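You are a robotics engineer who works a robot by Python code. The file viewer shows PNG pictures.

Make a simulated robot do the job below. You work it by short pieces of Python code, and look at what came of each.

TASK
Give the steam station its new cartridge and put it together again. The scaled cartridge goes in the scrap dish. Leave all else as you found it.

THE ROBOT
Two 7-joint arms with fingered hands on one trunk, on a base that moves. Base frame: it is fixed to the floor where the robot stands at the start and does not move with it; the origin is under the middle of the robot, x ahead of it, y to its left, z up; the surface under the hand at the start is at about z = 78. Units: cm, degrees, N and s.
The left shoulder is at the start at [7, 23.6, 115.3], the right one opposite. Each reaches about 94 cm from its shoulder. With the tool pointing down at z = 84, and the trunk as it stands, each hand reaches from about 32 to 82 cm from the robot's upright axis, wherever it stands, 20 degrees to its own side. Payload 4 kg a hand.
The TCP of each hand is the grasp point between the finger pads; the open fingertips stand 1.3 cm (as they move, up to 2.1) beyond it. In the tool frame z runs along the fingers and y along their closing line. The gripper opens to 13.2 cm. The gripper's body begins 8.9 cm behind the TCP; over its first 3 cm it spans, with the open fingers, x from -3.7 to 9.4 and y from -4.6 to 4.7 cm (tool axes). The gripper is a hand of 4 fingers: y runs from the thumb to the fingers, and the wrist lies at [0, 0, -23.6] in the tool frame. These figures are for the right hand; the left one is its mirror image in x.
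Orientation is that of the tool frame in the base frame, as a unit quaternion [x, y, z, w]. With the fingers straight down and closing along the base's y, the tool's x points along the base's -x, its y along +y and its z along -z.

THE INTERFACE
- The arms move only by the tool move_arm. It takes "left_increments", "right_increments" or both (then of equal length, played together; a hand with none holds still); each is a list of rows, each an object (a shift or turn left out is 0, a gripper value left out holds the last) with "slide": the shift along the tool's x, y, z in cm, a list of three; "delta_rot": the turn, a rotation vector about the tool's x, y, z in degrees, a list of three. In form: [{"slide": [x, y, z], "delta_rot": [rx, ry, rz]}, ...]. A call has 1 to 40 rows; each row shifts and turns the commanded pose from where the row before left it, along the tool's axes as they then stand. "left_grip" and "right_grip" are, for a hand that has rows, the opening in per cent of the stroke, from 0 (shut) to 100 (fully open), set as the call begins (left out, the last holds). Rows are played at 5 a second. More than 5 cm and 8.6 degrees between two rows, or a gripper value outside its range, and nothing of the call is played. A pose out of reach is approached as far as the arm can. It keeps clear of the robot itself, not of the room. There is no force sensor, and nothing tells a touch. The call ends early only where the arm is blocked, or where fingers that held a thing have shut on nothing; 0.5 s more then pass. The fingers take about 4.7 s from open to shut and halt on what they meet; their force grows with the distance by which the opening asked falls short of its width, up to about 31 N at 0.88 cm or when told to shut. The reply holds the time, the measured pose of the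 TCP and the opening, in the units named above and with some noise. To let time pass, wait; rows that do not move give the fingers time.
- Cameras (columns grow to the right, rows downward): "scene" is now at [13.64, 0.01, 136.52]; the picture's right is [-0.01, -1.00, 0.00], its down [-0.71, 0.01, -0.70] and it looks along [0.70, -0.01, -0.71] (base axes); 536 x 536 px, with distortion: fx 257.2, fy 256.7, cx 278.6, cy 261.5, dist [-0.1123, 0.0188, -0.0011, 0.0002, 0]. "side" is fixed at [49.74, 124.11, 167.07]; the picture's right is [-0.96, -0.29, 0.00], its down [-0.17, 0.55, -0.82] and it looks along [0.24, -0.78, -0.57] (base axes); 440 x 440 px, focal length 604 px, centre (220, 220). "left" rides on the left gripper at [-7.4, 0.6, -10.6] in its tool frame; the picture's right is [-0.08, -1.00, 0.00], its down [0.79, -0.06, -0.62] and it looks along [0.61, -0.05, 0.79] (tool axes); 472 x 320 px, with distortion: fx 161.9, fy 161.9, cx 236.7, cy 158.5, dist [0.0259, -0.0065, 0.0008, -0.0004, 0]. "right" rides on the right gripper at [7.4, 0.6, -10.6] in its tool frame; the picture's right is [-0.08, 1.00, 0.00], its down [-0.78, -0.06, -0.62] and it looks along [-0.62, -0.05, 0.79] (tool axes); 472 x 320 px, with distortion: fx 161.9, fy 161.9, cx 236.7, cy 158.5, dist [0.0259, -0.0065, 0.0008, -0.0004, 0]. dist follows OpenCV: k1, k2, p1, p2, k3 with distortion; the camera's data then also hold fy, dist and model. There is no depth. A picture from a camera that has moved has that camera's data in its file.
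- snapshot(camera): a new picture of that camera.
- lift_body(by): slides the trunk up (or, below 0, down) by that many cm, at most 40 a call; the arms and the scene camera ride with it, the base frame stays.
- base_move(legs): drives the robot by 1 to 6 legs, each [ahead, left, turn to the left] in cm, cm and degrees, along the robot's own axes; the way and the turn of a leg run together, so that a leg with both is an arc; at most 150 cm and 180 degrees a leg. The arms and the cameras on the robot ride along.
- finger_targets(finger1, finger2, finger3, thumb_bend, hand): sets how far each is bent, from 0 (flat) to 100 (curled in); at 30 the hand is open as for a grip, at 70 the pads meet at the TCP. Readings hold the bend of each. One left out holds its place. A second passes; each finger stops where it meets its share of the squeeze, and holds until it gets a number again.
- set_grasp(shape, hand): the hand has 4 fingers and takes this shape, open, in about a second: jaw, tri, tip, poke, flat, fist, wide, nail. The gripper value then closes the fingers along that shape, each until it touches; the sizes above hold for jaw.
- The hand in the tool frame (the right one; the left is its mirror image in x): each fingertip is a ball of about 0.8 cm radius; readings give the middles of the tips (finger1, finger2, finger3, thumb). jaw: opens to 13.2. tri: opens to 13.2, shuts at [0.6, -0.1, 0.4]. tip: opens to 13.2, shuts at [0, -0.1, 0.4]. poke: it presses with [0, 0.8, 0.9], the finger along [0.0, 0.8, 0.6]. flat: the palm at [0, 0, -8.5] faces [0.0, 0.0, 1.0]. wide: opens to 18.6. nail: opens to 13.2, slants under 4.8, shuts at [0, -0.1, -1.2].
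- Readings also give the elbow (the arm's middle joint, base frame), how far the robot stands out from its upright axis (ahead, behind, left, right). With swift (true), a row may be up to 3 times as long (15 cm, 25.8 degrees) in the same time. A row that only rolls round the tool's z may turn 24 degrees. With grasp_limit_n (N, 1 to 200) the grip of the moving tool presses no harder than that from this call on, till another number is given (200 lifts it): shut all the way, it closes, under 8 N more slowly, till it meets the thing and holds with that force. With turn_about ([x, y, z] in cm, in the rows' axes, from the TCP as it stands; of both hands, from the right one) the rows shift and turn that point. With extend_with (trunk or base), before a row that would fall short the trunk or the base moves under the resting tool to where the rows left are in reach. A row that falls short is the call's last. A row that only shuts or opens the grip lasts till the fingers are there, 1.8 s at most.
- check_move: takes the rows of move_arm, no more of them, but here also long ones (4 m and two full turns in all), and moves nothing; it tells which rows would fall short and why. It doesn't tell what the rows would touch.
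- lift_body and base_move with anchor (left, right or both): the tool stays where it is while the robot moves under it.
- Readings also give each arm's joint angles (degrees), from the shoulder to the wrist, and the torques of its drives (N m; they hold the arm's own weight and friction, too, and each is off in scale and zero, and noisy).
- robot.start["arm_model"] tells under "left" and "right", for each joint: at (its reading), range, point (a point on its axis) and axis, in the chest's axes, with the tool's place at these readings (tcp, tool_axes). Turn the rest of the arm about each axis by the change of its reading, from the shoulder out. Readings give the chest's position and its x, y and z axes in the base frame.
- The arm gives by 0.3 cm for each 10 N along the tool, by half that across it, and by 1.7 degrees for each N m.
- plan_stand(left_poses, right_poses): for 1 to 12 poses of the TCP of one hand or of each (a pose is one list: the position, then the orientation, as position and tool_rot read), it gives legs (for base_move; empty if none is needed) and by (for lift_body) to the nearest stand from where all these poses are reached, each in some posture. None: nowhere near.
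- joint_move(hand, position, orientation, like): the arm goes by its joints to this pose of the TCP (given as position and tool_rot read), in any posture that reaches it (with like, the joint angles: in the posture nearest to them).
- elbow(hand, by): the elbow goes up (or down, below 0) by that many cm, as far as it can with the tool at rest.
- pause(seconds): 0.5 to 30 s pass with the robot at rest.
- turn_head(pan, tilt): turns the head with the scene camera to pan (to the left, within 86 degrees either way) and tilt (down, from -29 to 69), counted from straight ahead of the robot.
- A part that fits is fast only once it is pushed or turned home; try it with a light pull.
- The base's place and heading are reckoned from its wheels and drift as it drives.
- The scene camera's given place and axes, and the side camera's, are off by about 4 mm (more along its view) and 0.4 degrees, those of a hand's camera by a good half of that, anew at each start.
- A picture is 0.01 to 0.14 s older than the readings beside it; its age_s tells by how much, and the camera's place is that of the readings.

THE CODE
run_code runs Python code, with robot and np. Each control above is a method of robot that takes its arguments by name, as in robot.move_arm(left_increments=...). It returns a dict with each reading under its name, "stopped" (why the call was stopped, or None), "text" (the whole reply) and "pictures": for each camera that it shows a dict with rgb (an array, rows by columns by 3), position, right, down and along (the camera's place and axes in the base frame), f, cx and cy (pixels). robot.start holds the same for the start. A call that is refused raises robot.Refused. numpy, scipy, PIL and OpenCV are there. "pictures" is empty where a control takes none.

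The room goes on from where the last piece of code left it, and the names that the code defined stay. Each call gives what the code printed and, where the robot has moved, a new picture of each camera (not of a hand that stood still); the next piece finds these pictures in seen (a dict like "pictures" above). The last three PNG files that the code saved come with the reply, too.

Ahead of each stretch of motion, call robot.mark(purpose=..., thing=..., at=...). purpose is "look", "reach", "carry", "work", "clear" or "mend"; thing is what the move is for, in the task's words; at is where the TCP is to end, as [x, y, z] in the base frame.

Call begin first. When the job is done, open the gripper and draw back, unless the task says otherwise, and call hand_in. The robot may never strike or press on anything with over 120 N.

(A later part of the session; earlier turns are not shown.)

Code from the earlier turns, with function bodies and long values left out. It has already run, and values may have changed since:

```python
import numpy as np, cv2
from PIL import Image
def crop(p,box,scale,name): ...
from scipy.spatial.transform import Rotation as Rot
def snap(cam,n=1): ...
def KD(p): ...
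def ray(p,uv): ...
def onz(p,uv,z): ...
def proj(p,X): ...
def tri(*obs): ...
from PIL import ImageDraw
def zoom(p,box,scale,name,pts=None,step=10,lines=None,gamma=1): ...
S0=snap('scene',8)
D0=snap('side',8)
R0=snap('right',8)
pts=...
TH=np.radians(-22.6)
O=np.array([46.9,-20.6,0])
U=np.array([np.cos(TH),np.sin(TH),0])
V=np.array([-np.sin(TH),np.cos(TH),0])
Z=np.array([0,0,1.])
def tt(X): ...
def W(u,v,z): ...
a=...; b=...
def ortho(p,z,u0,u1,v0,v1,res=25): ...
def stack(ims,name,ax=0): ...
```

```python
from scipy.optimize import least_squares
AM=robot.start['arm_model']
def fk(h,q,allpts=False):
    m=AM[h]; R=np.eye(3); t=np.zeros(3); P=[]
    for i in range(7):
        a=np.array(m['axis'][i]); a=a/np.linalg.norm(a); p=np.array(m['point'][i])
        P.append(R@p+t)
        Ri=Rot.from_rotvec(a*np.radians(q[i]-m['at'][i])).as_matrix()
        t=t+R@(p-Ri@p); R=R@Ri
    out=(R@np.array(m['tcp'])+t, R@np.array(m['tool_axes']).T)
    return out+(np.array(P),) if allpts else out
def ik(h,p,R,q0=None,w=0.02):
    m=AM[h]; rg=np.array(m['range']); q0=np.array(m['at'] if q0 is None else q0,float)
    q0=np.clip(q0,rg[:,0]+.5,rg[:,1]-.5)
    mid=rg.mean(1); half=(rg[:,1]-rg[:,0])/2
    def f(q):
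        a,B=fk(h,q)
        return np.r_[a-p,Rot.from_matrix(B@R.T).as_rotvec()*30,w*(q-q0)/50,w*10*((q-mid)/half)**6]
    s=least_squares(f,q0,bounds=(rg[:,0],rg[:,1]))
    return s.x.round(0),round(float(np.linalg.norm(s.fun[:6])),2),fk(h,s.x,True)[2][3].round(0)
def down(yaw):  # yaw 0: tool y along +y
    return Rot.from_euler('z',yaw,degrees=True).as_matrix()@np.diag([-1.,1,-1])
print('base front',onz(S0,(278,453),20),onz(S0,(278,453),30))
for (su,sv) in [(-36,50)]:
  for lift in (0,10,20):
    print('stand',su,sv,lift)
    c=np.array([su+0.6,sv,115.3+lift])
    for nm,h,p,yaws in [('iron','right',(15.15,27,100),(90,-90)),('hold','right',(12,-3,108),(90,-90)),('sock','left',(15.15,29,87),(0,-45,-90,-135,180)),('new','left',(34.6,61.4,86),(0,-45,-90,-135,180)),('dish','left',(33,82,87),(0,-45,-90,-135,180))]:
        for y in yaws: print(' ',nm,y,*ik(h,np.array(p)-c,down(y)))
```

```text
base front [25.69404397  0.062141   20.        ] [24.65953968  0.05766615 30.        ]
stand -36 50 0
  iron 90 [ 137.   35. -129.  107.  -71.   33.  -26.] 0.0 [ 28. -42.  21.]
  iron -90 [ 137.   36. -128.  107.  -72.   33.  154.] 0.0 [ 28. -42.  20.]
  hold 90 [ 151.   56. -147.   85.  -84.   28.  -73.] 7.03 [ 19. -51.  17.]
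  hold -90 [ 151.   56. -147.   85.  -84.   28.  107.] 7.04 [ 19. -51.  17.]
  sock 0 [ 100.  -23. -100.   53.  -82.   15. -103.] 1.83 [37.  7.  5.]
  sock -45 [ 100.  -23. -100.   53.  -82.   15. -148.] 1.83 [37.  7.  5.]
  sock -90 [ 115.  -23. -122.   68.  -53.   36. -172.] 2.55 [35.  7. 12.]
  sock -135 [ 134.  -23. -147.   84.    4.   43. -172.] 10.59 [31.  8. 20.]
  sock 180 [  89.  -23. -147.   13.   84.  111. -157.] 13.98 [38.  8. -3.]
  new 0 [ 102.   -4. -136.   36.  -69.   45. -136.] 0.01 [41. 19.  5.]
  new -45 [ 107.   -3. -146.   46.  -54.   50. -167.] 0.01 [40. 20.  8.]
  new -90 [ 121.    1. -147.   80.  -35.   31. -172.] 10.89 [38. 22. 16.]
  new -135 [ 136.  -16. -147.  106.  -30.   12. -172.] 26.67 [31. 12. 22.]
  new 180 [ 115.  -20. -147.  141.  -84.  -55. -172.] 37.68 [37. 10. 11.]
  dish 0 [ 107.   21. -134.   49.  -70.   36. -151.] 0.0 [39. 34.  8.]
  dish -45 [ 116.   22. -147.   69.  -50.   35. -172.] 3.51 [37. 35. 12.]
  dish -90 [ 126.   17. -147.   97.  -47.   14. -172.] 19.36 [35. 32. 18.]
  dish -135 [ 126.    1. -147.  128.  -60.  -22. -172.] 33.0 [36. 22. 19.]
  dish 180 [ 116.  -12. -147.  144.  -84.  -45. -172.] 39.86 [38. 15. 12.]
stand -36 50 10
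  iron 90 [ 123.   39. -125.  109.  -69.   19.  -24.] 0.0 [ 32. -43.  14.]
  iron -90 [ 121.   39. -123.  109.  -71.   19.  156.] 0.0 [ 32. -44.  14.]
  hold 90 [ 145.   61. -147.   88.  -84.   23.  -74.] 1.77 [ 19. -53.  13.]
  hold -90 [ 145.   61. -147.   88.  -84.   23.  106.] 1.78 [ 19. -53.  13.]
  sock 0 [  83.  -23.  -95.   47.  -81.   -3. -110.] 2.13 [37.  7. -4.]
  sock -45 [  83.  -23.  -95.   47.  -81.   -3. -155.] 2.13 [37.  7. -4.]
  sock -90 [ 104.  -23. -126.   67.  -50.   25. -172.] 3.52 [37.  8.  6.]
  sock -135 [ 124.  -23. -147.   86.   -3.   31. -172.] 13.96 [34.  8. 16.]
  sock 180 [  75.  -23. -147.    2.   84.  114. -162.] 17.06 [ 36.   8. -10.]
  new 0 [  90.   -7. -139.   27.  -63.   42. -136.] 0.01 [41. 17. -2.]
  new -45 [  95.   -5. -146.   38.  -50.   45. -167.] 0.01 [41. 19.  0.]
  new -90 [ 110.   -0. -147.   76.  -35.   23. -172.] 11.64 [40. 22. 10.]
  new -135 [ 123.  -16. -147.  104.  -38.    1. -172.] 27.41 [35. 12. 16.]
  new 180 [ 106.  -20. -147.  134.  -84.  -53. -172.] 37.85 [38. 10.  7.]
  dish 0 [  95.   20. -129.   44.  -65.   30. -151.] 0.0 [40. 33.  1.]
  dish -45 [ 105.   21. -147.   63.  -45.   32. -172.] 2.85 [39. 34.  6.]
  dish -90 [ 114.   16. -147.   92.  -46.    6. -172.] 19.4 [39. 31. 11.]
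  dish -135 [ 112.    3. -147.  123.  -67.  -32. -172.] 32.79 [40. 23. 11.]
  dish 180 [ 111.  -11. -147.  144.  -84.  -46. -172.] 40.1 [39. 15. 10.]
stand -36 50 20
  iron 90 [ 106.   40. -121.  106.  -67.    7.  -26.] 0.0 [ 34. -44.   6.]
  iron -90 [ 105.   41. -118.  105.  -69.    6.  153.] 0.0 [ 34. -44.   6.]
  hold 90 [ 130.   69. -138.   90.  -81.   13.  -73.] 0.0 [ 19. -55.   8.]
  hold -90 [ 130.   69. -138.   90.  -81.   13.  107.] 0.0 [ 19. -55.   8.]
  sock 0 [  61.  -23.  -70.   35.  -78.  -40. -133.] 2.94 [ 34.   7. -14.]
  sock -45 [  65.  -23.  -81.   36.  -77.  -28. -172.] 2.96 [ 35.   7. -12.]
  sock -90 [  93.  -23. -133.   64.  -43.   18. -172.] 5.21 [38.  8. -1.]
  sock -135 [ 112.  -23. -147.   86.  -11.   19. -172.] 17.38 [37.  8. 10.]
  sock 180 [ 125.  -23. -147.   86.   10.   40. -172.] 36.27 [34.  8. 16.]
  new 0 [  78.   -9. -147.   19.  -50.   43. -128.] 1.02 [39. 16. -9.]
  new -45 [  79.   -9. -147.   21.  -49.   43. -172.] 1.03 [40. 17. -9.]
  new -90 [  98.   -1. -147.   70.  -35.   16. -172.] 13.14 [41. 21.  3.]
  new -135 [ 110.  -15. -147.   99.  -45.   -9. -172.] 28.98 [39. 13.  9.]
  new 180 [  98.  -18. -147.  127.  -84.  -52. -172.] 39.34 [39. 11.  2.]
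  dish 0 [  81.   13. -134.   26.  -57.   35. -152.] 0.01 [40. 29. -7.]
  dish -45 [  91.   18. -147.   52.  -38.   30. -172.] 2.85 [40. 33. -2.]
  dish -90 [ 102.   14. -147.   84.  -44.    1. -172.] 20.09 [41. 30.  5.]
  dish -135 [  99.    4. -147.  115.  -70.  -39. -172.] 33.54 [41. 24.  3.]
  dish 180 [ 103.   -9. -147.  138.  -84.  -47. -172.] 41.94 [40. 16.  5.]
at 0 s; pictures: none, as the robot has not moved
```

```python
def rel(p,su,sv,hd,lift):
    return Rot.from_euler('z',-hd,degrees=True).apply(np.array(p)-[su,sv,115.3+lift])-[0.6,0,0]
for su,sv,hd,lift in [(-35,42,0,12),(-35,44,-8,12),(-35,46,-12,12),(-35,42,-8,12),(-35,44,-8,18)]:
    print('stand',su,sv,hd,lift)
    for nm,h,p,y in [('iron','right',(15.15,27,100),-90),('ironup','right',(15.15,27,108),-90),('hold','right',(8,-2,106),-105),('sock','left',(15.15,29,86),40),('sockup','left',(15.15,29,98),40),('new','left',(34.6,61.4,86),40),('dish','left',(32,81,87),40)]:
        print(' ',nm,y,*ik(h,rel(p,su,sv,hd,lift),down(y-hd)))
def vplane(p,u,v0,v1,z0,z1,res=30):
    zs=np.arange(z1,z0,-1/res); vs=np.arange(v1,v0,-1/res)
    zz,vv=np.meshgrid(zs,vs,indexing='ij')
    X=O+u*U+vv[...,None]*V+zz[...,None]*Z
    uv=proj(p,X.reshape(-1,3)).reshape(zz.shape+(2,)).astype(np.float32)
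    im=Image.fromarray(cv2.remap(p['rgb'],uv[...,0],uv[...,1],cv2.INTER_CUBIC)); d=ImageDraw.Draw(im)
    for z in range(z0,z1+1,2):
        y=(z1-z)*res; d.text((10,y-5),str(z),fill='red')
        for v in range(v0,v1+1,2):
            x=(v1-v)*res; d.rectangle([x,y,x+1,y+1],fill='red')
    for v in range(v0,v1+1,2): d.text(((v1-v)*res-5,10),str(v),fill='red')
    return im
stack([vplane(p,15.15,14,44,86,104,26) for p in (S0,D0)],'a.png')
```

```text
stand -35 42 0 12
  iron -90 [ 115.   30. -117.  109.  -70.   16.  166.] 0.0 [ 36. -39.  12.]
  ironup -90 [ 127.   29. -119.  109.  -71.   27.  166.] 0.0 [ 33. -38.  18.]
  hold -105 [ 151.   68. -147.  113.  -84.   18.  141.] 0.01 [ 16. -55.  12.]
  sock 40 [  91.  -15. -114.   66.  -68.   11.  -58.] 0.0 [40. 12. -0.]
  sockup 40 [ 110.  -13. -114.   75.  -66.   26.  -50.] 0.0 [38. 13. 10.]
  new 40 [  88.    7. -123.   35.  -68.   26. -106.] 0.0 [41. 25. -3.]
  dish 40 [  91.   28. -122.   42.  -68.   23. -122.] 0.0 [39. 38. -1.]
stand -35 44 -8 12
  iron -90 [ 114.   22. -116.  101.  -69.   18.  160.] 0.0 [ 38. -34.  12.]
  ironup -90 [ 125.   20. -118.  101.  -70.   29.  160.] 0.0 [ 35. -33.  18.]
  hold -105 [ 137.   57. -138.  106.  -78.   21.  138.] 0.0 [ 22. -51.  14.]
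  sock 40 [  93.   -7. -116.   73.  -66.   11.  -51.] 0.0 [41. 16.  1.]
  sockup 40 [ 111.   -6. -116.   81.  -65.   25.  -44.] 0.0 [39. 17. 11.]
  new 40 [  91.   23. -119.   54.  -67.   17.  -98.] 0.0 [40. 34. -1.]
  dish 40 [  93.   44. -119.   59.  -68.   16. -115.] 0.0 [33. 46.  0.]
stand -35 46 -12 12
  iron -90 [ 113.   18. -116.   98.  -69.   20.  156.] 0.0 [ 38. -32.  12.]
  ironup -90 [ 125.   17. -118.   98.  -69.   30.  156.] 0.0 [ 35. -31.  18.]
  hold -105 [ 133.   51. -135.  100.  -76.   23.  134.] 0.0 [ 25. -49.  14.]
  sock 40 [  94.   -5. -116.   74.  -65.   11.  -48.] 0.0 [41. 18.  1.]
  sockup 40 [ 111.   -4. -117.   82.  -64.   25.  -41.] 0.0 [39. 18. 11.]
  new 40 [  92.   28. -118.   60.  -67.   15.  -94.] 0.0 [39. 38. -0.]
  dish 40 [  94.   51. -119.   66.  -68.   13. -112.] 0.0 [31. 49.  0.]
stand -35 42 -8 12
  iron -90 [ 113.   19. -115.  101.  -70.   18.  162.] 0.0 [ 38. -32.  12.]
  ironup -90 [ 124.   18. -116.  100.  -70.   29.  162.] 0.0 [ 35. -32.  18.]
  hold -105 [ 137.   55. -136.  108.  -77.   22.  142.] 0.0 [ 23. -51.  14.]
  sock 40 [  94.   -4. -116.   77.  -65.   10.  -50.] 0.0 [41. 18.  1.]
  sockup 40 [ 111.   -3. -117.   85.  -64.   24.  -43.] 0.0 [39. 19. 12.]
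  new 40 [  91.   25. -119.   54.  -67.   17.  -99.] 0.0 [39. 36. -1.]
  dish 40 [  93.   45. -119.   56.  -68.   17. -118.] 0.0 [33. 46.  0.]
stand -35 44 -8 18
  iron -90 [ 105.   22. -115.   99.  -69.   11.  159.] 0.0 [ 39. -34.   7.]
  ironup -90 [ 116.   21. -116.  102.  -69.   21.  160.] 0.0 [ 37. -34.  14.]
  hold -105 [ 126.   60. -132.  106.  -76.   14.  138.] 0.0 [ 24. -52.  10.]
  sock 40 [  84.   -8. -114.   65.  -66.    4.  -57.] 0.0 [40. 16. -5.]
  sockup 40 [ 102.   -6. -116.   78.  -65.   18.  -46.] 0.0 [40. 17.  6.]
  new 40 [  83.   20. -115.   44.  -65.   14. -103.] 0.0 [40. 33. -5.]
  dish 40 [  84.   42. -114.   51.  -65.   13. -118.] 0.0 [34. 44. -4.]
at 0 s; pictures: a.png
```

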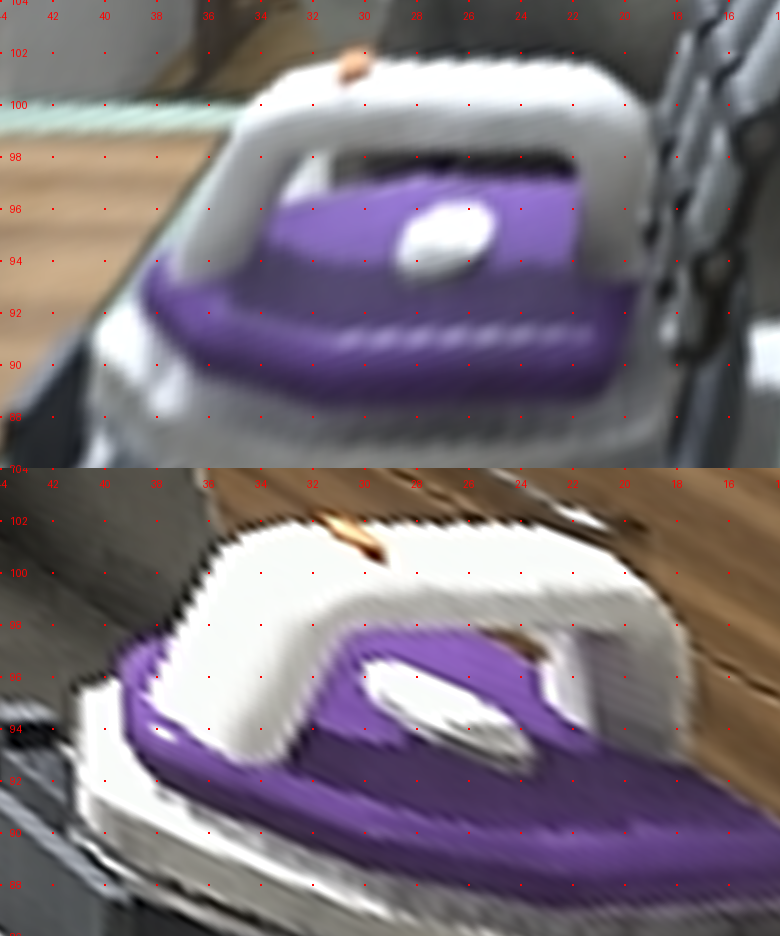

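```python
L0=snap('left',4)
for uv in [(148,97),(165,135),(203,126),(232,110),(232,143),(262,79),(318,110),(415,130),(212,205),(195,240),(83,185)]: print(uv,onz(L0,uv,0).round(0))
print(W(-36,43,0))
zoom(L0,(0,0,472,320),2.3,'a.png',step=40)
zoom(S0,(0,0,536,536),2,'b.png',step=40)
```

```text
(148, 97) [ 7. 85.  0.]
(165, 135) [-22.  79.   0.]
(203, 126) [-12.  49.   0.]
(232, 110) [ 3. 27.  0.]
(232, 143) [-25.  25.   0.]
(262, 79) [25.  9.  0.]
(318, 110) [  8. -35.   0.]
(415, 130) [  -3. -115.    0.]
(212, 205) [-112.   43.   -0.]
(195, 240) [-197.   69.    0.]
(83, 185) [-87. 172.   0.]
[30.18913106 32.93267095  0.        ]
at 0 s; pictures: a.png, b.png
```

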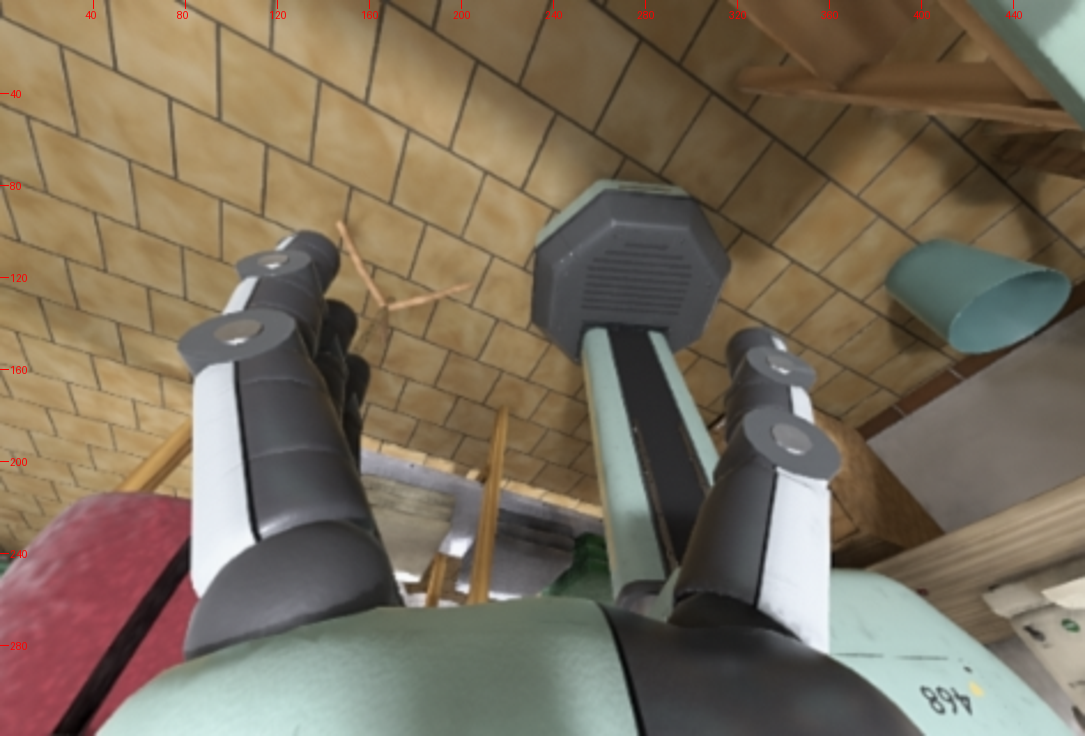

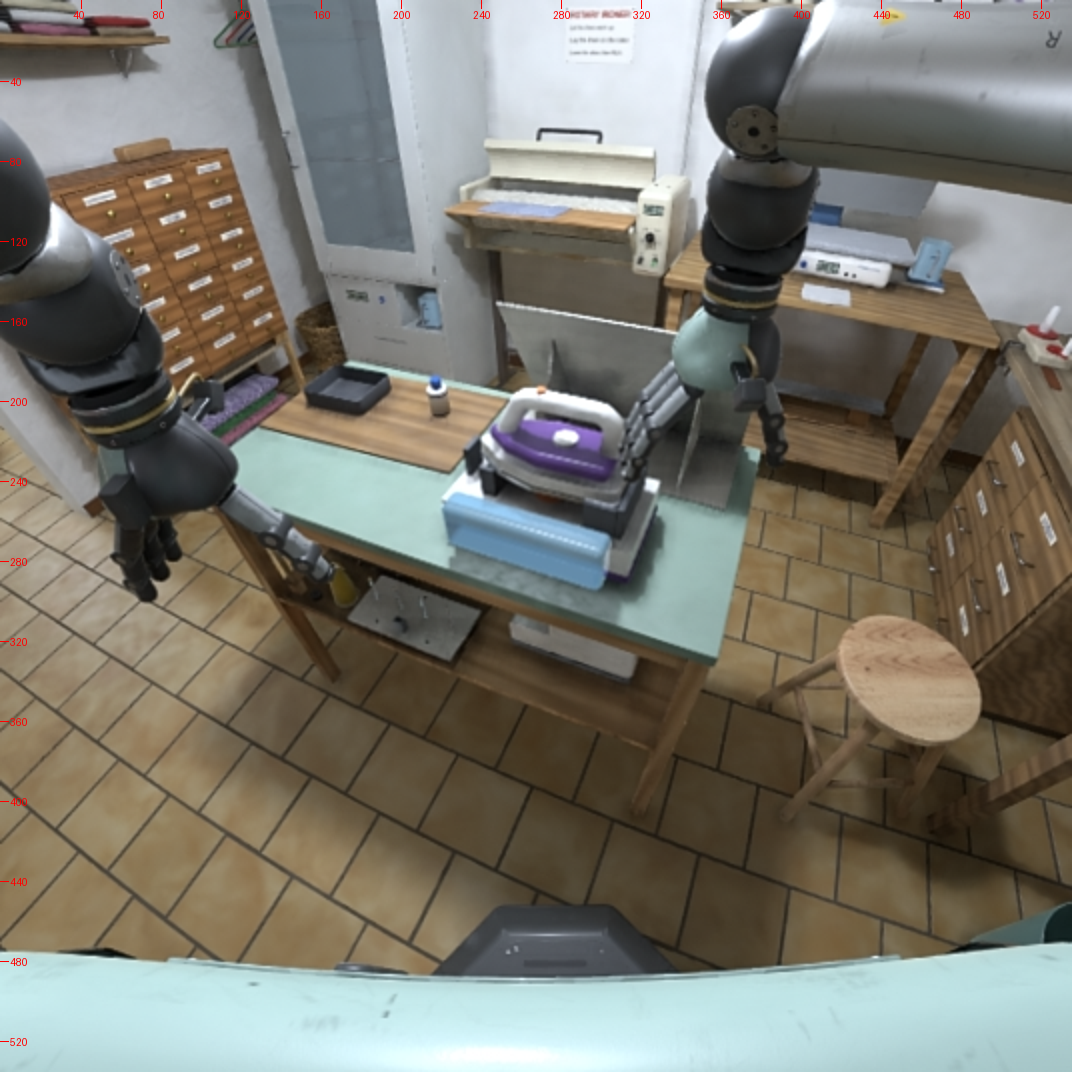

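```python
def show(r,keys=None):
    print('stopped',r['stopped'])
    for k in r:
        if k in('text','pictures','stopped'): continue
        if keys is None or any(x in k for x in keys): print(' ',k,r[k])
robot.mark(purpose='reach',thing='iron on the steam station',at=W(16,22,117).round(1).tolist())
r=robot.lift_body(by=12)
x,y,h=r['robot x, y, heading']; th=np.radians(-28.6-h)
d=Rot.from_euler('z',-h,degrees=True).apply(W(-36,43,0)-[x,y,0])[:2]
A=np.array([[np.sin(th),-(1-np.cos(th))],[1-np.cos(th),np.sin(th)]])/th
al=np.linalg.solve(A,d); print(al)
r=robot.base_move(legs=[[float(al[0]),float(al[1]),float(np.degrees(th))]])
print(r['text']); print(tt(r['right_position']),tt(r['left_position']))
```

```text
[21.6052143  39.72307693]
clock: 5.4
left_position: [79.06, 37.42, 115.78]
left_tool_rot: [0.242, 0.97, -0.001, -0.001]
left_opening: 13.17
left_shape: jaw
left_bend: [30.0, 30.0, 30.0, 30.0]
left_fingertips: [[-2.32, 7.37, 0.55], [-0.03, 7.41, 0.57], [2.35, 7.41, 0.46], [-0.05, -7.59, 0.33]]
left_joint angles: [147.5, 51.1, -121.2, 126.3, -83.9, 36.4, -112.5]
left_joint torques: [12.25, -5.96, 7.27, -4.31, -0.22, -0.07, 0.11]
left_elbow: [72.55, 66.22, 146.49]
right_position: [71.1, -6.11, 117.02]
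right_tool_rot: [0.243, 0.97, 0.0, -0.002]
right_opening: 13.2
right_shape: jaw
right_bend: [30.0, 30.0, 30.0, 30.0]
right_fingertips: [[2.32, 7.36, 0.5], [0.04, 7.37, 0.47], [-2.34, 7.38, 0.54], [0.02, -7.44, 0.42]]
right_joint angles: [131.0, 24.9, -114.6, 92.5, -83.7, 36.2, 61.4]
right_joint torques: [29.58, 0.74, 6.33, -3.64, -0.06, -0.15, 0.15]
right_elbow: [42.47, -13.93, 147.73]
trunk travel left (down, up): [-75.2, 18.8]
robot x, y, heading: [30.78, 33.05, -28.2]
stands out: [59.6, 28.8, 56.9, 43.4]
chest position: [30.94, 32.75, 127.45]
chest axes: [[0.8822, -0.4709, -0.0034], [0.4709, 0.8822, -0.0008], [0.0034, -0.0009, 1.0]]
head pan, tilt: [-0.5, 45.3]
[ 16.77  22.68 117.02] [  7.39  65.92 115.78]
at 5 s; pictures: scene, right, left, side
```

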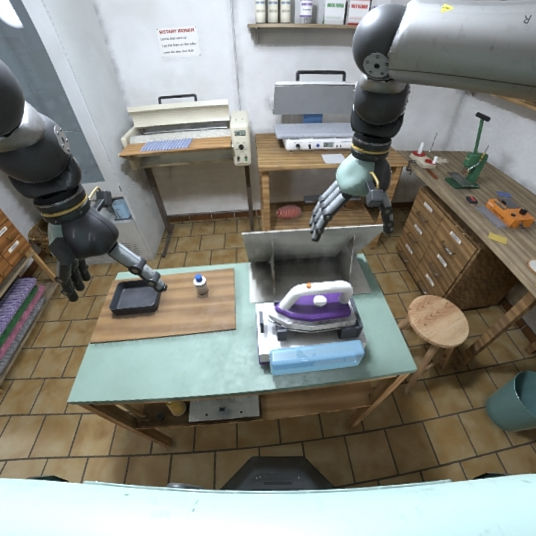

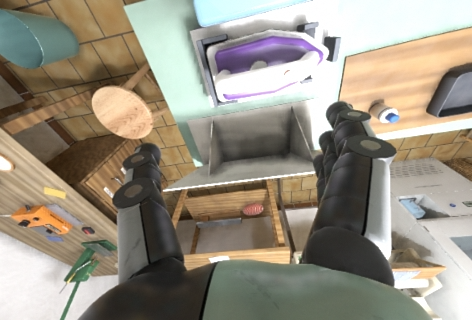

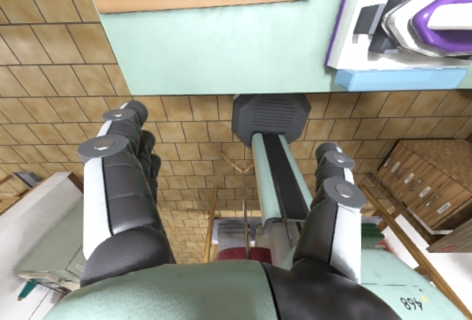

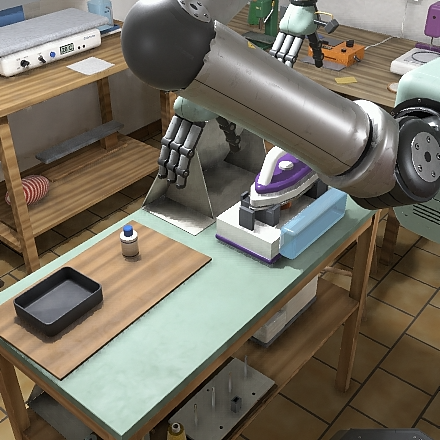

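```python
S1=snap('scene',8); R1=snap('right',8); L1=snap('left',8); D1=snap('side',4)
KP={k:tri((S0,a),(D0,b))[0] for k,(a,b) in pts.items()}
KP['stFL']=W(23.15,43.55,84.7); KP['stFR']=W(23.15,14.27,84.7); KP['stNR']=W(7.15,14.27,84.7)
kp=np.array(list(KP.values()))
zoom(S1,(245,270,375,385),8,'a.png',pts=kp)
zoom(R1,(180,0,350,115),6.5,'b.png',pts=kp)
zoom(S1,(100,255,250,350),7,'c.png',pts=kp)
for k in KP: print(k,proj(S1,KP[k]).round(1),proj(R1,KP[k]).round(1),proj(L1,KP[k]).round(1))
```

```text
button [[310.2 285.7]] [[290.  70.]] [[534.5  22.6]]
dial [[321.4 300.6]] [[259.8  67.3]] [[500.6  20.9]]
knobtop [[199.8 276.1]] [[394.9 117.4]] [[ 269.9 -176.9]]
matcorner [[236.6 328.7]] [[347.9  53.5]] [[308.7   1.9]]
matfar [[234.7 268.2]] [[332.3 139.6]] [[ 326.5 -182.7]]
tablecorner [[417.6 369.9]] [[120.4  -2.1]] [[470.8  90.2]]
boardtopL [[243.3 233.8]] [[378.4 162.6]] [[-2035.6  3333.9]]
stationNL [[260.3 354.6]] [[341.8 -11.8]] [[334.8  70.4]]
nosestopN [[262.5 323.2]] [[341.3  33. ]] [[368.3  36.5]]
heelcornerN [[362.6 327.5]] [[198.   33.6]] [[492.5  63.2]]
stFL [[257.  304.2]] [[326.8  82.6]] [[369.9 -38.7]]
stFR [[351.5 295.7]] [[210.2 103.7]] [[530.6 -30.5]]
stNR [[368.5 342.5]] [[188.3  25.4]] [[467.1  67. ]]
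at 5 s; pictures: a.png, b.png, c.png
```

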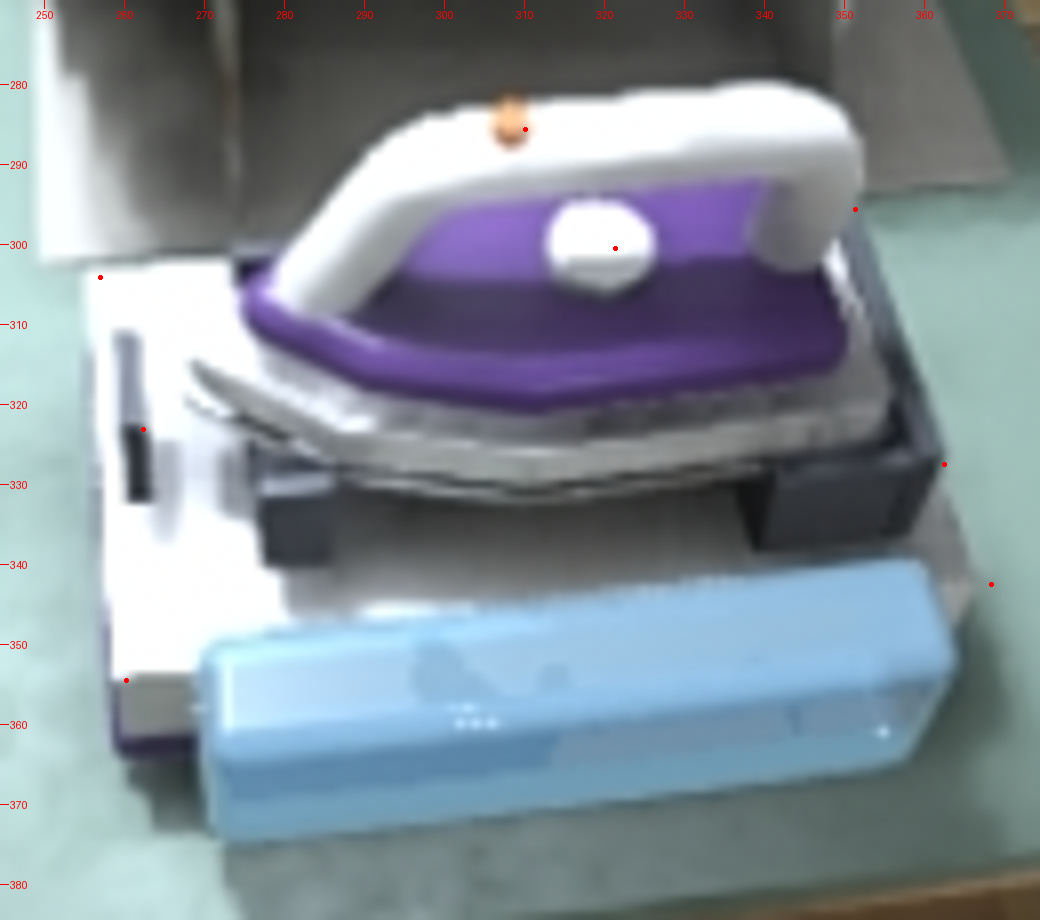

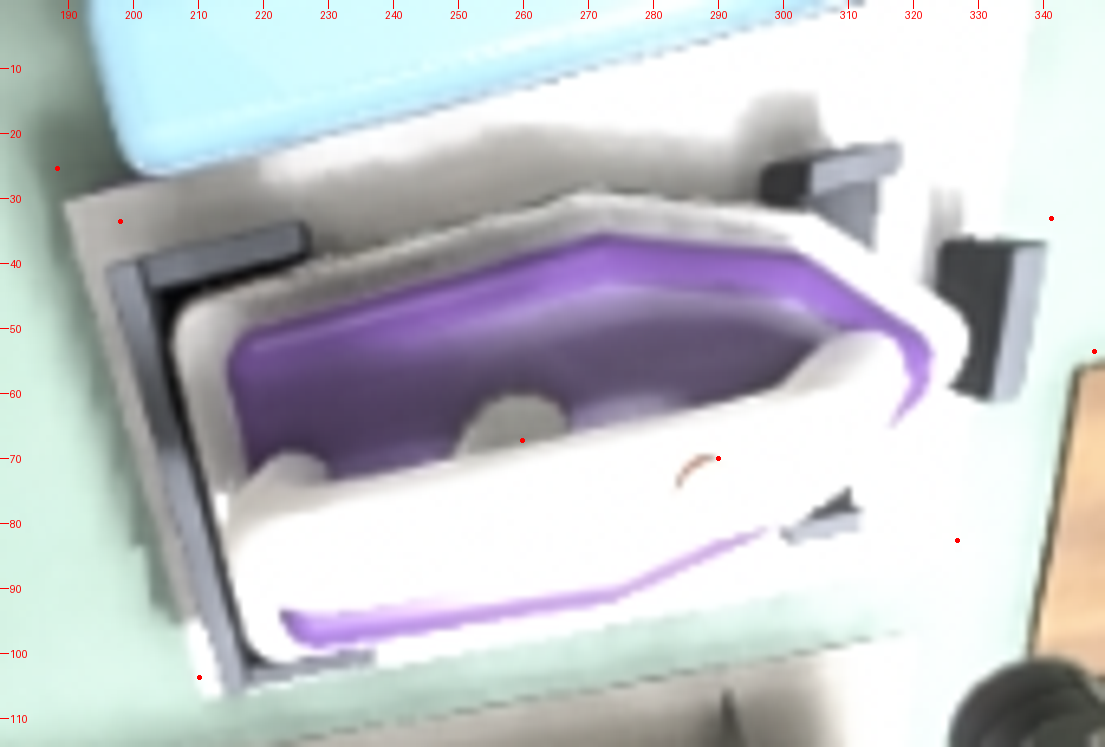

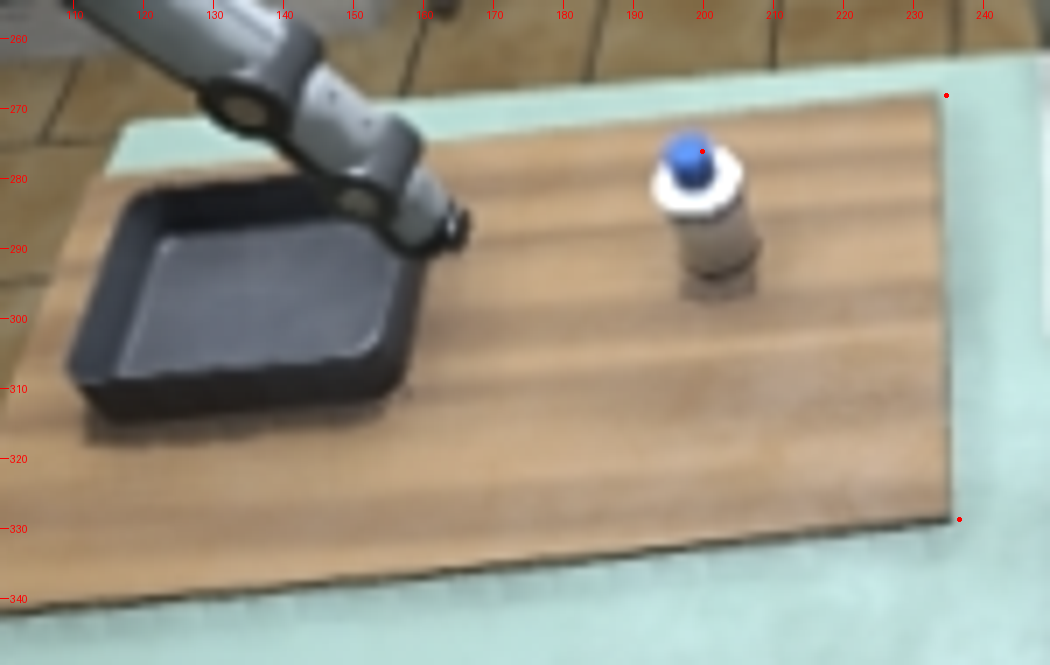

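```python
def state(n=4):
    rs=[robot.snapshot(camera='side') for _ in range(n)]; out=dict(rs[-1])
    for h in('left','right'):
        out[h+'_position']=np.mean([r[h+'_position'] for r in rs],0)
        out[h+'_tool_rot']=Rot.from_quat([r[h+'_tool_rot'] for r in rs]).mean().as_quat()
    return out
def pose(r,h): return np.array(r[h+'_position'],float),Rot.from_quat(r[h+'_tool_rot']).as_matrix()
def tips(r,h):
    p,R=pose(r,h); return p+np.array(r[h+'_fingertips'])@R.T
def ballring(p,c,rad=0.8):
    d=c-p['position']; d/=np.linalg.norm(d); a=np.cross(d,[0.3,0.2,1]); a/=np.linalg.norm(a); b=np.cross(d,a)
    t=np.linspace(0,2*np.pi,30); return c+rad*(np.outer(np.cos(t),a)+np.outer(np.sin(t),b))
def ring(c,rad):
    t=np.linspace(0,2*np.pi,40); return c+rad*(np.outer(np.cos(t),U)+np.outer(np.sin(t),V))
s1=state()
def zi(p,box,scale,**k):
    zoom(p,box,scale,'tmp.jpg',**k); return Image.open('tmp.jpg').copy()
a=zi(S1,(300,200,400,250),10,lines=[ballring(S1,c) for c in tips(s1,'right')])
b=zi(S1,(60,255,180,305),10*100/120,lines=[ballring(S1,c) for c in tips(s1,'left')])
stack([a,b.resize((1000,b.height))],'a.png')
a=zi(R1,(110,90,400,200),3.6,lines=[ballring(R1,c) for c in tips(s1,'right')],step=20)
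b=zi(L1,(70,90,360,200),3.6,lines=[ballring(L1,c) for c in tips(s1,'left')],step=20)
stack([a,b],'b.png')
a=zi(L1,(300,0,472,100),6,pts=kp)
b=zi(D1,(150,130,322,200),6,lines=[ballring(D1,c) for c in tips(s1,'left')])
stack([a,b],'c.png')
```

```text
Traceback (most recent call last):
  File "code11", line 16, in <module>
    s1=state()
  File "code11", line 5, in state
    out[h+'_position']=np.mean([r[h+'_position'] for r in rs],0)
                                ~^^^^^^^^^^^^^^^
KeyError: 'left_position'
at 5 s; pictures: none, as the robot has not moved
```

```python
print(robot.snapshot(camera='side').keys())
s1=r
def zi(p,box,scale,**k):
    zoom(p,box,scale,'tmp.bmp',**k); return Image.open('tmp.bmp').copy()
a=zi(S1,(300,200,400,250),10,lines=[ballring(S1,c) for c in tips(s1,'right')])
b=zi(S1,(60,255,180,305),10*100/120,lines=[ballring(S1,c) for c in tips(s1,'left')])
stack([a,b.resize((1000,b.height))],'a.png')
a=zi(R1,(110,90,400,200),3.6,lines=[ballring(R1,c) for c in tips(s1,'right')],step=20)
b=zi(L1,(70,90,360,200),3.6,lines=[ballring(L1,c) for c in tips(s1,'left')],step=20)
stack([a,b],'b.png')
a=zi(L1,(300,0,472,100),6,pts=kp)
b=zi(D1,(150,130,322,200),6,lines=[ballring(D1,c) for c in tips(s1,'left')])
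stack([a,b],'c.png')
```

```text
dict_keys(['stopped', 'text', 'taken', 'pictures'])
at 5 s; pictures: a.png, b.png, c.png
```

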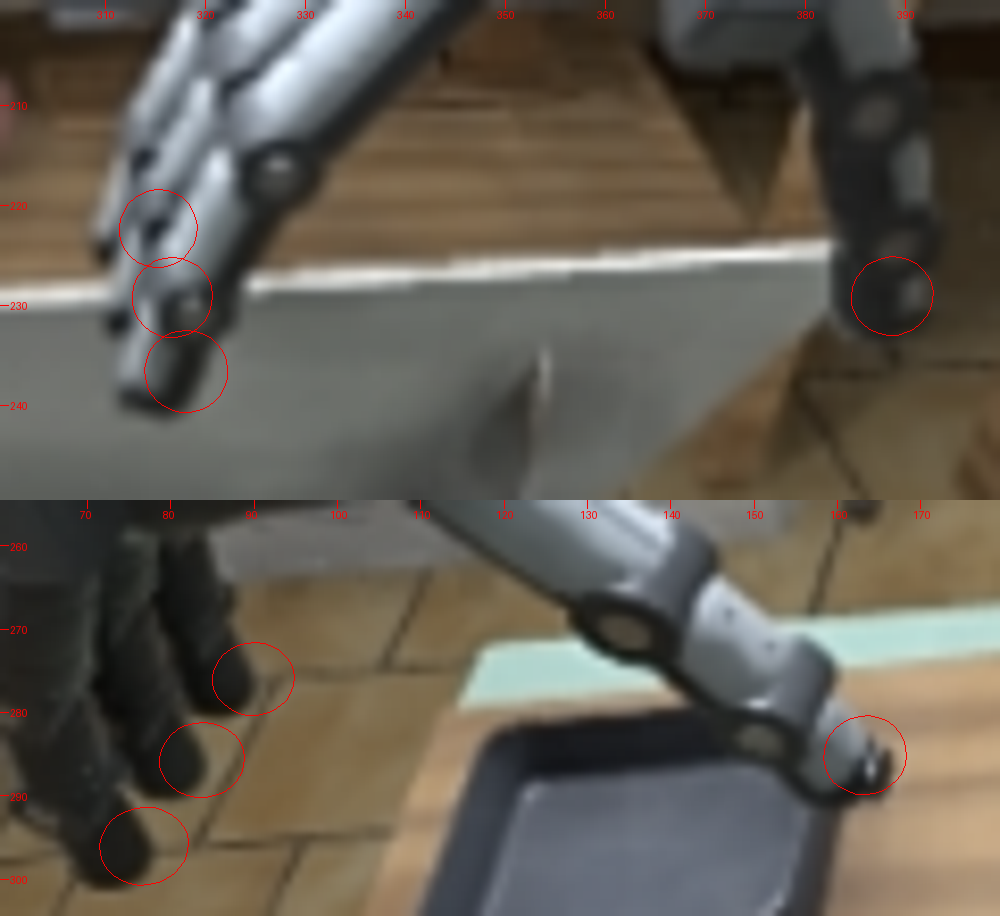

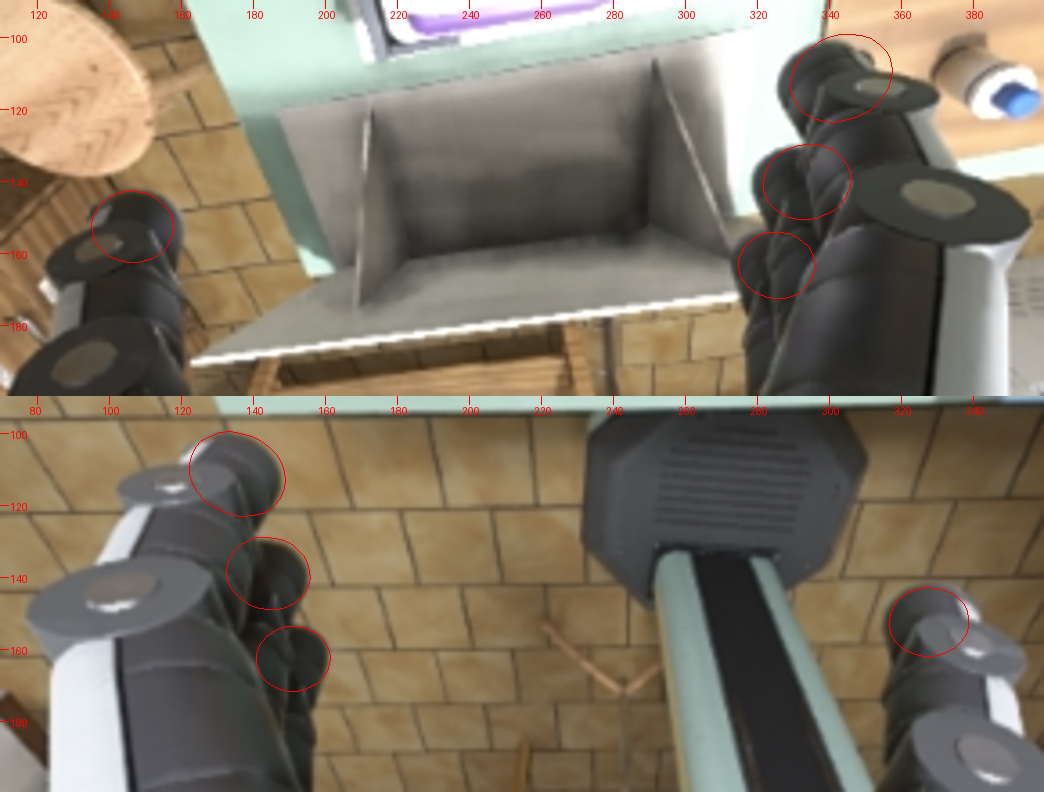

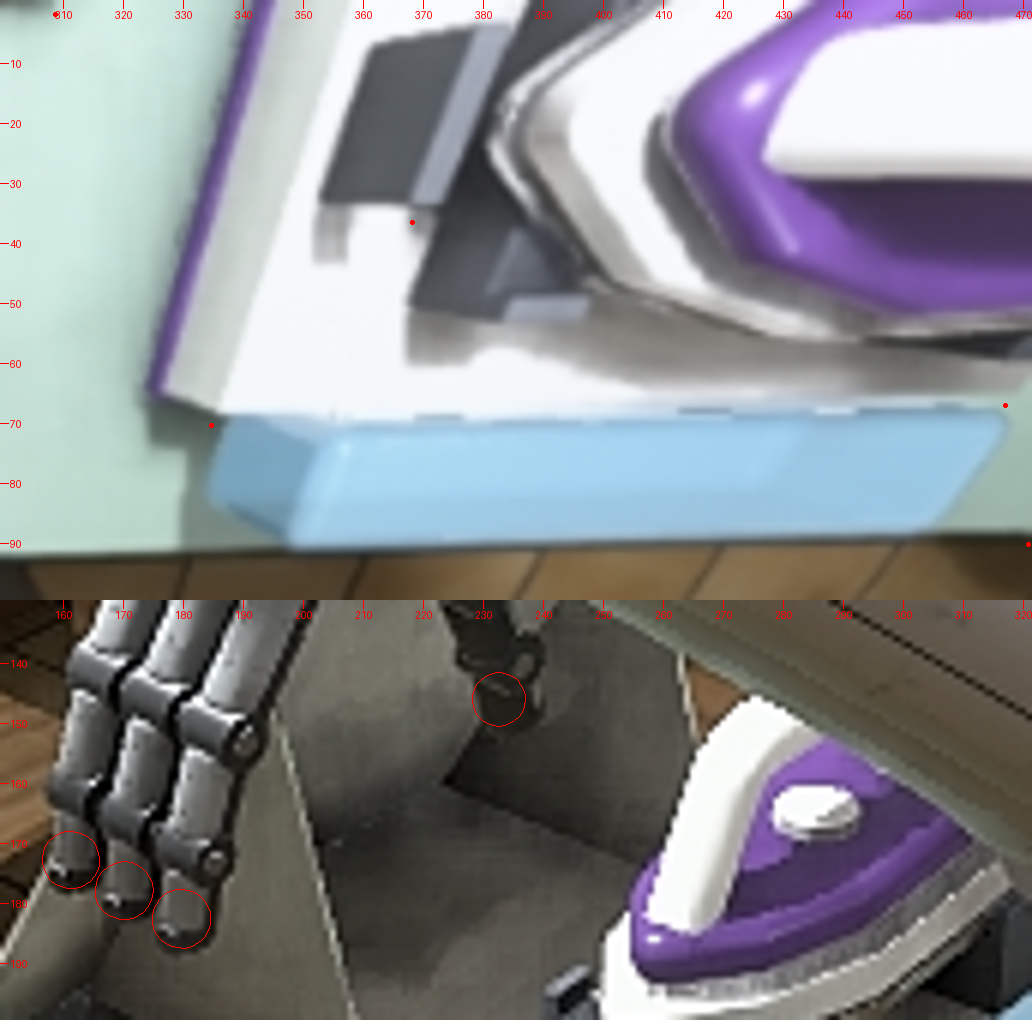

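```python
PICS={'S0':(S0,'scene',True),'D0':(D0,'side',True),'R0':(R0,'right',True),'S1':(S1,'scene',False),'R1':(R1,'right',False),'L1':(L1,'left',False),'D1':(D1,'side',True)}
OBS={
'button':{'S0':(270,194.2),'D0':(278.6,144.5),'S1':(308.3,284.3)},
'dial':{'S0':(282.5,217.5),'D0':(285.5,163.5),'S1':(319.5,298.8)},
'knobtop':{'S0':(217.2,188.7),'D0':(127.3,226.8),'S1':(197.6,275.8),'R1':(393.5,117.8)},
'matcorner':{'S0':(224,235.3),'D0':(211,258.5),'S1':(235.3,328.3),'R1':(345.3,55.8)},
'matfar':{'S0':(253.5,199),'D0':(132,219.3),'S1':(233.3,267.8)},
'tablecorner':{'S0':(357,328.5),'D0':(384,197.5)},
'boardtopL':{'S0':(247.5,150.8),'D0':(177.8,134.5)},
'stNL':{'S0':(220.5,248.5),'D0':(270.8,243),'S1':(258.3,353.6),'L1':(336,68.3)},
'stFL':{'D0':(215.8,217.2),'S1':(255,302.8)},
'stFR':{'S0':(329.5,240),'R0':(237,168)},
'stNR':{'S1':(366.2,341.7),'R0':(263,109),'R1':(189.2,30.6)},
'noseN':{'S0':(231.6,224.3),'D0':(251.5,213),'S1':(259.6,322.5),'R1':(340.4,36.6),'L1':(368,33.3)},
'noseF':{'D0':(238.8,206.9),'S1':(258.6,311),'R1':(336.6,61),'L1':(379,3.8)},
'heelN':{'S0':(310.5,254.5),'D0':(329,172.5),'S1':(362,326),'R0':(273.3,133.5),'R1':(195.7,40.8)},
'heelF':{'R0':(248.7,181),'R1':(214,106.3)},
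}
tr,tl=tips(s1,'right'),tips(s1,'left')
KNOWN=[('S1',tr[0],(315.5,237.2)),('S1',tr[3],(387.5,229.5)),('S1',tl[0],(72.8,296.3)),('S1',tl[1],(79.8,286)),('S1',tl[3],(161.8,286.3)),
('D1',tl[0],(180.3,182.5)),('D1',tl[2],(161.3,172.8)),('D1',tl[3],(234.5,146.8)),
('R1',tr[1],proj(R1,tr[1])[0]+[-2.3,1.3]),('R1',tr[3],proj(R1,tr[3])[0]+[1,0]),('L1',tl[1],proj(L1,tl[1])[0]+[-.5,.7]),('L1',tl[3],proj(L1,tl[3])[0]+[-1,0])]
CI={'scene':0,'side':1,'right':2,'left':3}
def corr(p,cam,old,x,e=None):
    c=x[3+6*CI[cam]:9+6*CI[cam]].copy()
    if e is not None: c=c+e
    M=np.stack([p['right'],p['down'],p['along']],1); uu,_,vv=np.linalg.svd(M); M=uu@vv
    pos=p['position']+M@c[:3]; M=M@Rot.from_rotvec(np.radians(c[3:])).as_matrix()
    if old:
        Rz=Rot.from_euler('z',x[2],degrees=True).as_matrix(); c0=np.array([30,33,0.])
        pos=Rz@(pos-c0)+c0+[x[0],x[1],0]; M=Rz@M
    q=dict(p); q.update(position=pos,right=M[:,0],down=M[:,1],along=M[:,2]); return q
def ba(verbose=True):
    global XC,PT,PE
    names=list(OBS); pn=list(PICS); n=len(names)
    X0=[tri(*[(PICS[k][0],uv) for k,uv in OBS[m].items()])[0] for m in names]
    sig=np.r_[.7,.7,.5,[.3,.3,.45,.3,.3,.3]*2,[.15,.15,.22,.18,.18,.18]*2]
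    se=np.tile([.04,.04,.04,.08,.08,.08],len(pn))
    def f(x):
        E=x[27+3*n:].reshape(-1,6)
        C={k:corr(*PICS[k],x,E[i]) for i,k in enumerate(pn)}; out=[x[:27]/sig,x[27+3*n:]/se]
        for i,m in enumerate(names):
            for k,uv in OBS[m].items(): out.append((proj(C[k],x[27+3*i:30+3*i])[0]-uv)/0.5)
        for k,X,uv in KNOWN: out.append((proj(C[k],X)[0]-uv)/1.2)
        return np.concatenate(out)
    s=least_squares(f,np.r_[np.zeros(27),np.ravel(X0),np.zeros(len(se))],loss='soft_l1',f_scale=2)
    XC=s.x[:27]; PT={m:s.x[27+3*i:30+3*i] for i,m in enumerate(names)}; PE=dict(zip(pn,s.x[27+3*n:].reshape(-1,6)))
    if verbose:
        print('drift',XC[:3].round(2)); print(XC[3:].reshape(4,6).round(2)); print('rms',np.sqrt(np.mean(s.fun**2)),'max',np.abs(s.fun).max())
        for m in names: print(m,tt(PT[m]))
ba()
def cs(cam,n=6): return corr(snap(cam,n),cam,cam=='side',XC)
```

```text
drift [ 0.15 -0.24  0.5 ]
[[ 0.33 -0.1   0.28  0.04  0.15 -0.04]
 [-0.07 -0.05  0.16  0.1   0.02 -0.11]
 [ 0.05 -0.02 -0.18 -0.07 -0.01  0.14]
 [ 0.04 -0.02 -0.03  0.04  0.01 -0.02]]
rms 2.343091848078292 max 16.2590614901008
button [ 15.83  30.3  101.58]
dial [15.92 26.77 95.08]
knobtop [34.96 61.48 86.52]
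matcorner [19.49 50.21 78.4 ]
matfar [45.2  51.24 78.53]
tablecorner [ 0.83 -0.21 78.19]
boardtopL [ 33.09  45.66 104.43]
stNL [ 7.62 43.35 84.74]
stFL [23.75 43.51 84.77]
stFR [23.78 14.18 84.96]
stNR [ 7.84 14.21 84.53]
noseN [13.86 42.47 89.75]
noseF [17.64 42.53 89.78]
heelN [ 9.63 16.24 90.25]
heelF [22.01 16.31 90.43]
at 5 s; pictures: none, as the robot has not moved
```

```python
def resid():
    C={k:corr(*PICS[k],XC,PE[k]) for k in PICS}
    for m in OBS: print(m,{k:(proj(C[k],PT[m])[0]-uv).round(1).tolist() for k,uv in OBS[m].items()})
    print([(k,(proj(C[k],X)[0]-uv).round(1).tolist()) for k,X,uv in KNOWN])
    return C
C=resid()
```

```text
button {'S0': [0.1, -0.1], 'D0': [0.1, 0.1], 'S1': [-0.1, -0.0]}
dial {'S0': [0.0, -0.0], 'D0': [-0.1, -0.2], 'S1': [0.0, 0.2]}
knobtop {'S0': [-0.3, 0.1], 'D0': [0.1, 0.1], 'S1': [0.1, 0.2], 'R1': [0.1, 0.5]}
matcorner {'S0': [0.0, 0.5], 'D0': [0.0, -0.2], 'S1': [-0.0, 0.0], 'R1': [0.2, 0.2]}
matfar {'S0': [0.4, -0.2], 'D0': [0.2, 0.2], 'S1': [-0.4, -0.2]}
tablecorner {'S0': [0.1, -0.3], 'D0': [0.2, 0.3]}
boardtopL {'S0': [0.1, -0.3], 'D0': [0.1, 0.2]}
stNL {'S0': [-0.4, 0.1], 'D0': [-0.2, -0.1], 'S1': [0.3, 0.1], 'L1': [0.1, -0.1]}
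stFL {'D0': [-0.2, -0.2], 'S1': [0.1, 0.4]}
stFR {'S0': [0.0, 0.1], 'R0': [0.0, 0.0]}
stNR {'S1': [-0.2, -0.2], 'R0': [-0.0, -0.1], 'R1': [-0.1, -0.1]}
noseN {'S0': [-0.6, -0.3], 'D0': [0.2, -0.1], 'S1': [0.0, 0.2], 'R1': [-0.2, 0.2], 'L1': [-0.1, -0.0]}
noseF {'D0': [-0.3, 0.0], 'S1': [-0.0, -0.5], 'R1': [-0.2, -0.6], 'L1': [0.0, -0.0]}
heelN {'S0': [0.5, 0.9], 'D0': [-0.1, -0.2], 'S1': [0.0, -0.2], 'R0': [0.1, 0.3], 'R1': [0.3, -0.3]}
heelF {'R0': [0.0, -0.0], 'R1': [-0.0, 0.0]}
[('S1', [0.4, 0.2]), ('S1', [-0.6, 0.3]), ('S1', [13.4, -19.5]), ('S1', [0.1, 0.6]), ('S1', [-2.0, -0.2]), ('D1', [-17.7, -9.3]), ('D1', [19.5, 10.4]), ('D1', [-0.2, 0.1]), ('R1', [0.3, -1.1]), ('R1', [-0.3, 0.6]), ('L1', [0.2, -0.3]), ('L1', [0.2, 0.5])]
at 5 s; pictures: none, as the robot has not moved
```

```python
KNOWN[2]=('S1',tl[2],(72.8,296.3)); KNOWN[5]=('D1',tl[2],(180.3,182.5)); KNOWN[6]=('D1',tl[0],(161.3,172.8))
ba(); C={k:corr(*PICS[k],XC,PE[k]) for k in PICS}
stack([ortho(C[k],100,10,22,14,42,32) for k in ('S1','R1','L1')],'a.png')
zoom(D0,(112,218,146,264),22,'b.png',step=2)
```

```text
drift [ 0.14 -0.27  0.51]
[[ 0.3  -0.03  0.17  0.07  0.14 -0.15]
 [-0.05 -0.03  0.19  0.08  0.03 -0.15]
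 [ 0.04 -0.02 -0.19 -0.05  0.02  0.09]
 [ 0.04 -0.03 -0.01  0.01 -0.01 -0.02]]
rms 0.3980426218875981 max 1.7305585940361539
button [ 15.8   30.32 101.56]
dial [15.9  26.78 95.05]
knobtop [34.88 61.52 86.5 ]
matcorner [19.43 50.23 78.37]
matfar [45.11 51.29 78.52]
tablecorner [ 0.86 -0.29 78.13]
boardtopL [ 33.01  45.72 104.42]
stNL [ 7.57 43.35 84.7 ]
stFL [23.69 43.54 84.75]
stFR [23.72 14.15 85.  ]
stNR [ 7.83 14.18 84.51]
noseN [13.81 42.48 89.72]
noseF [17.6  42.54 89.76]
heelN [ 9.62 16.22 90.22]
heelF [22.01 16.31 90.41]
at 5 s; pictures: a.png, b.png
```

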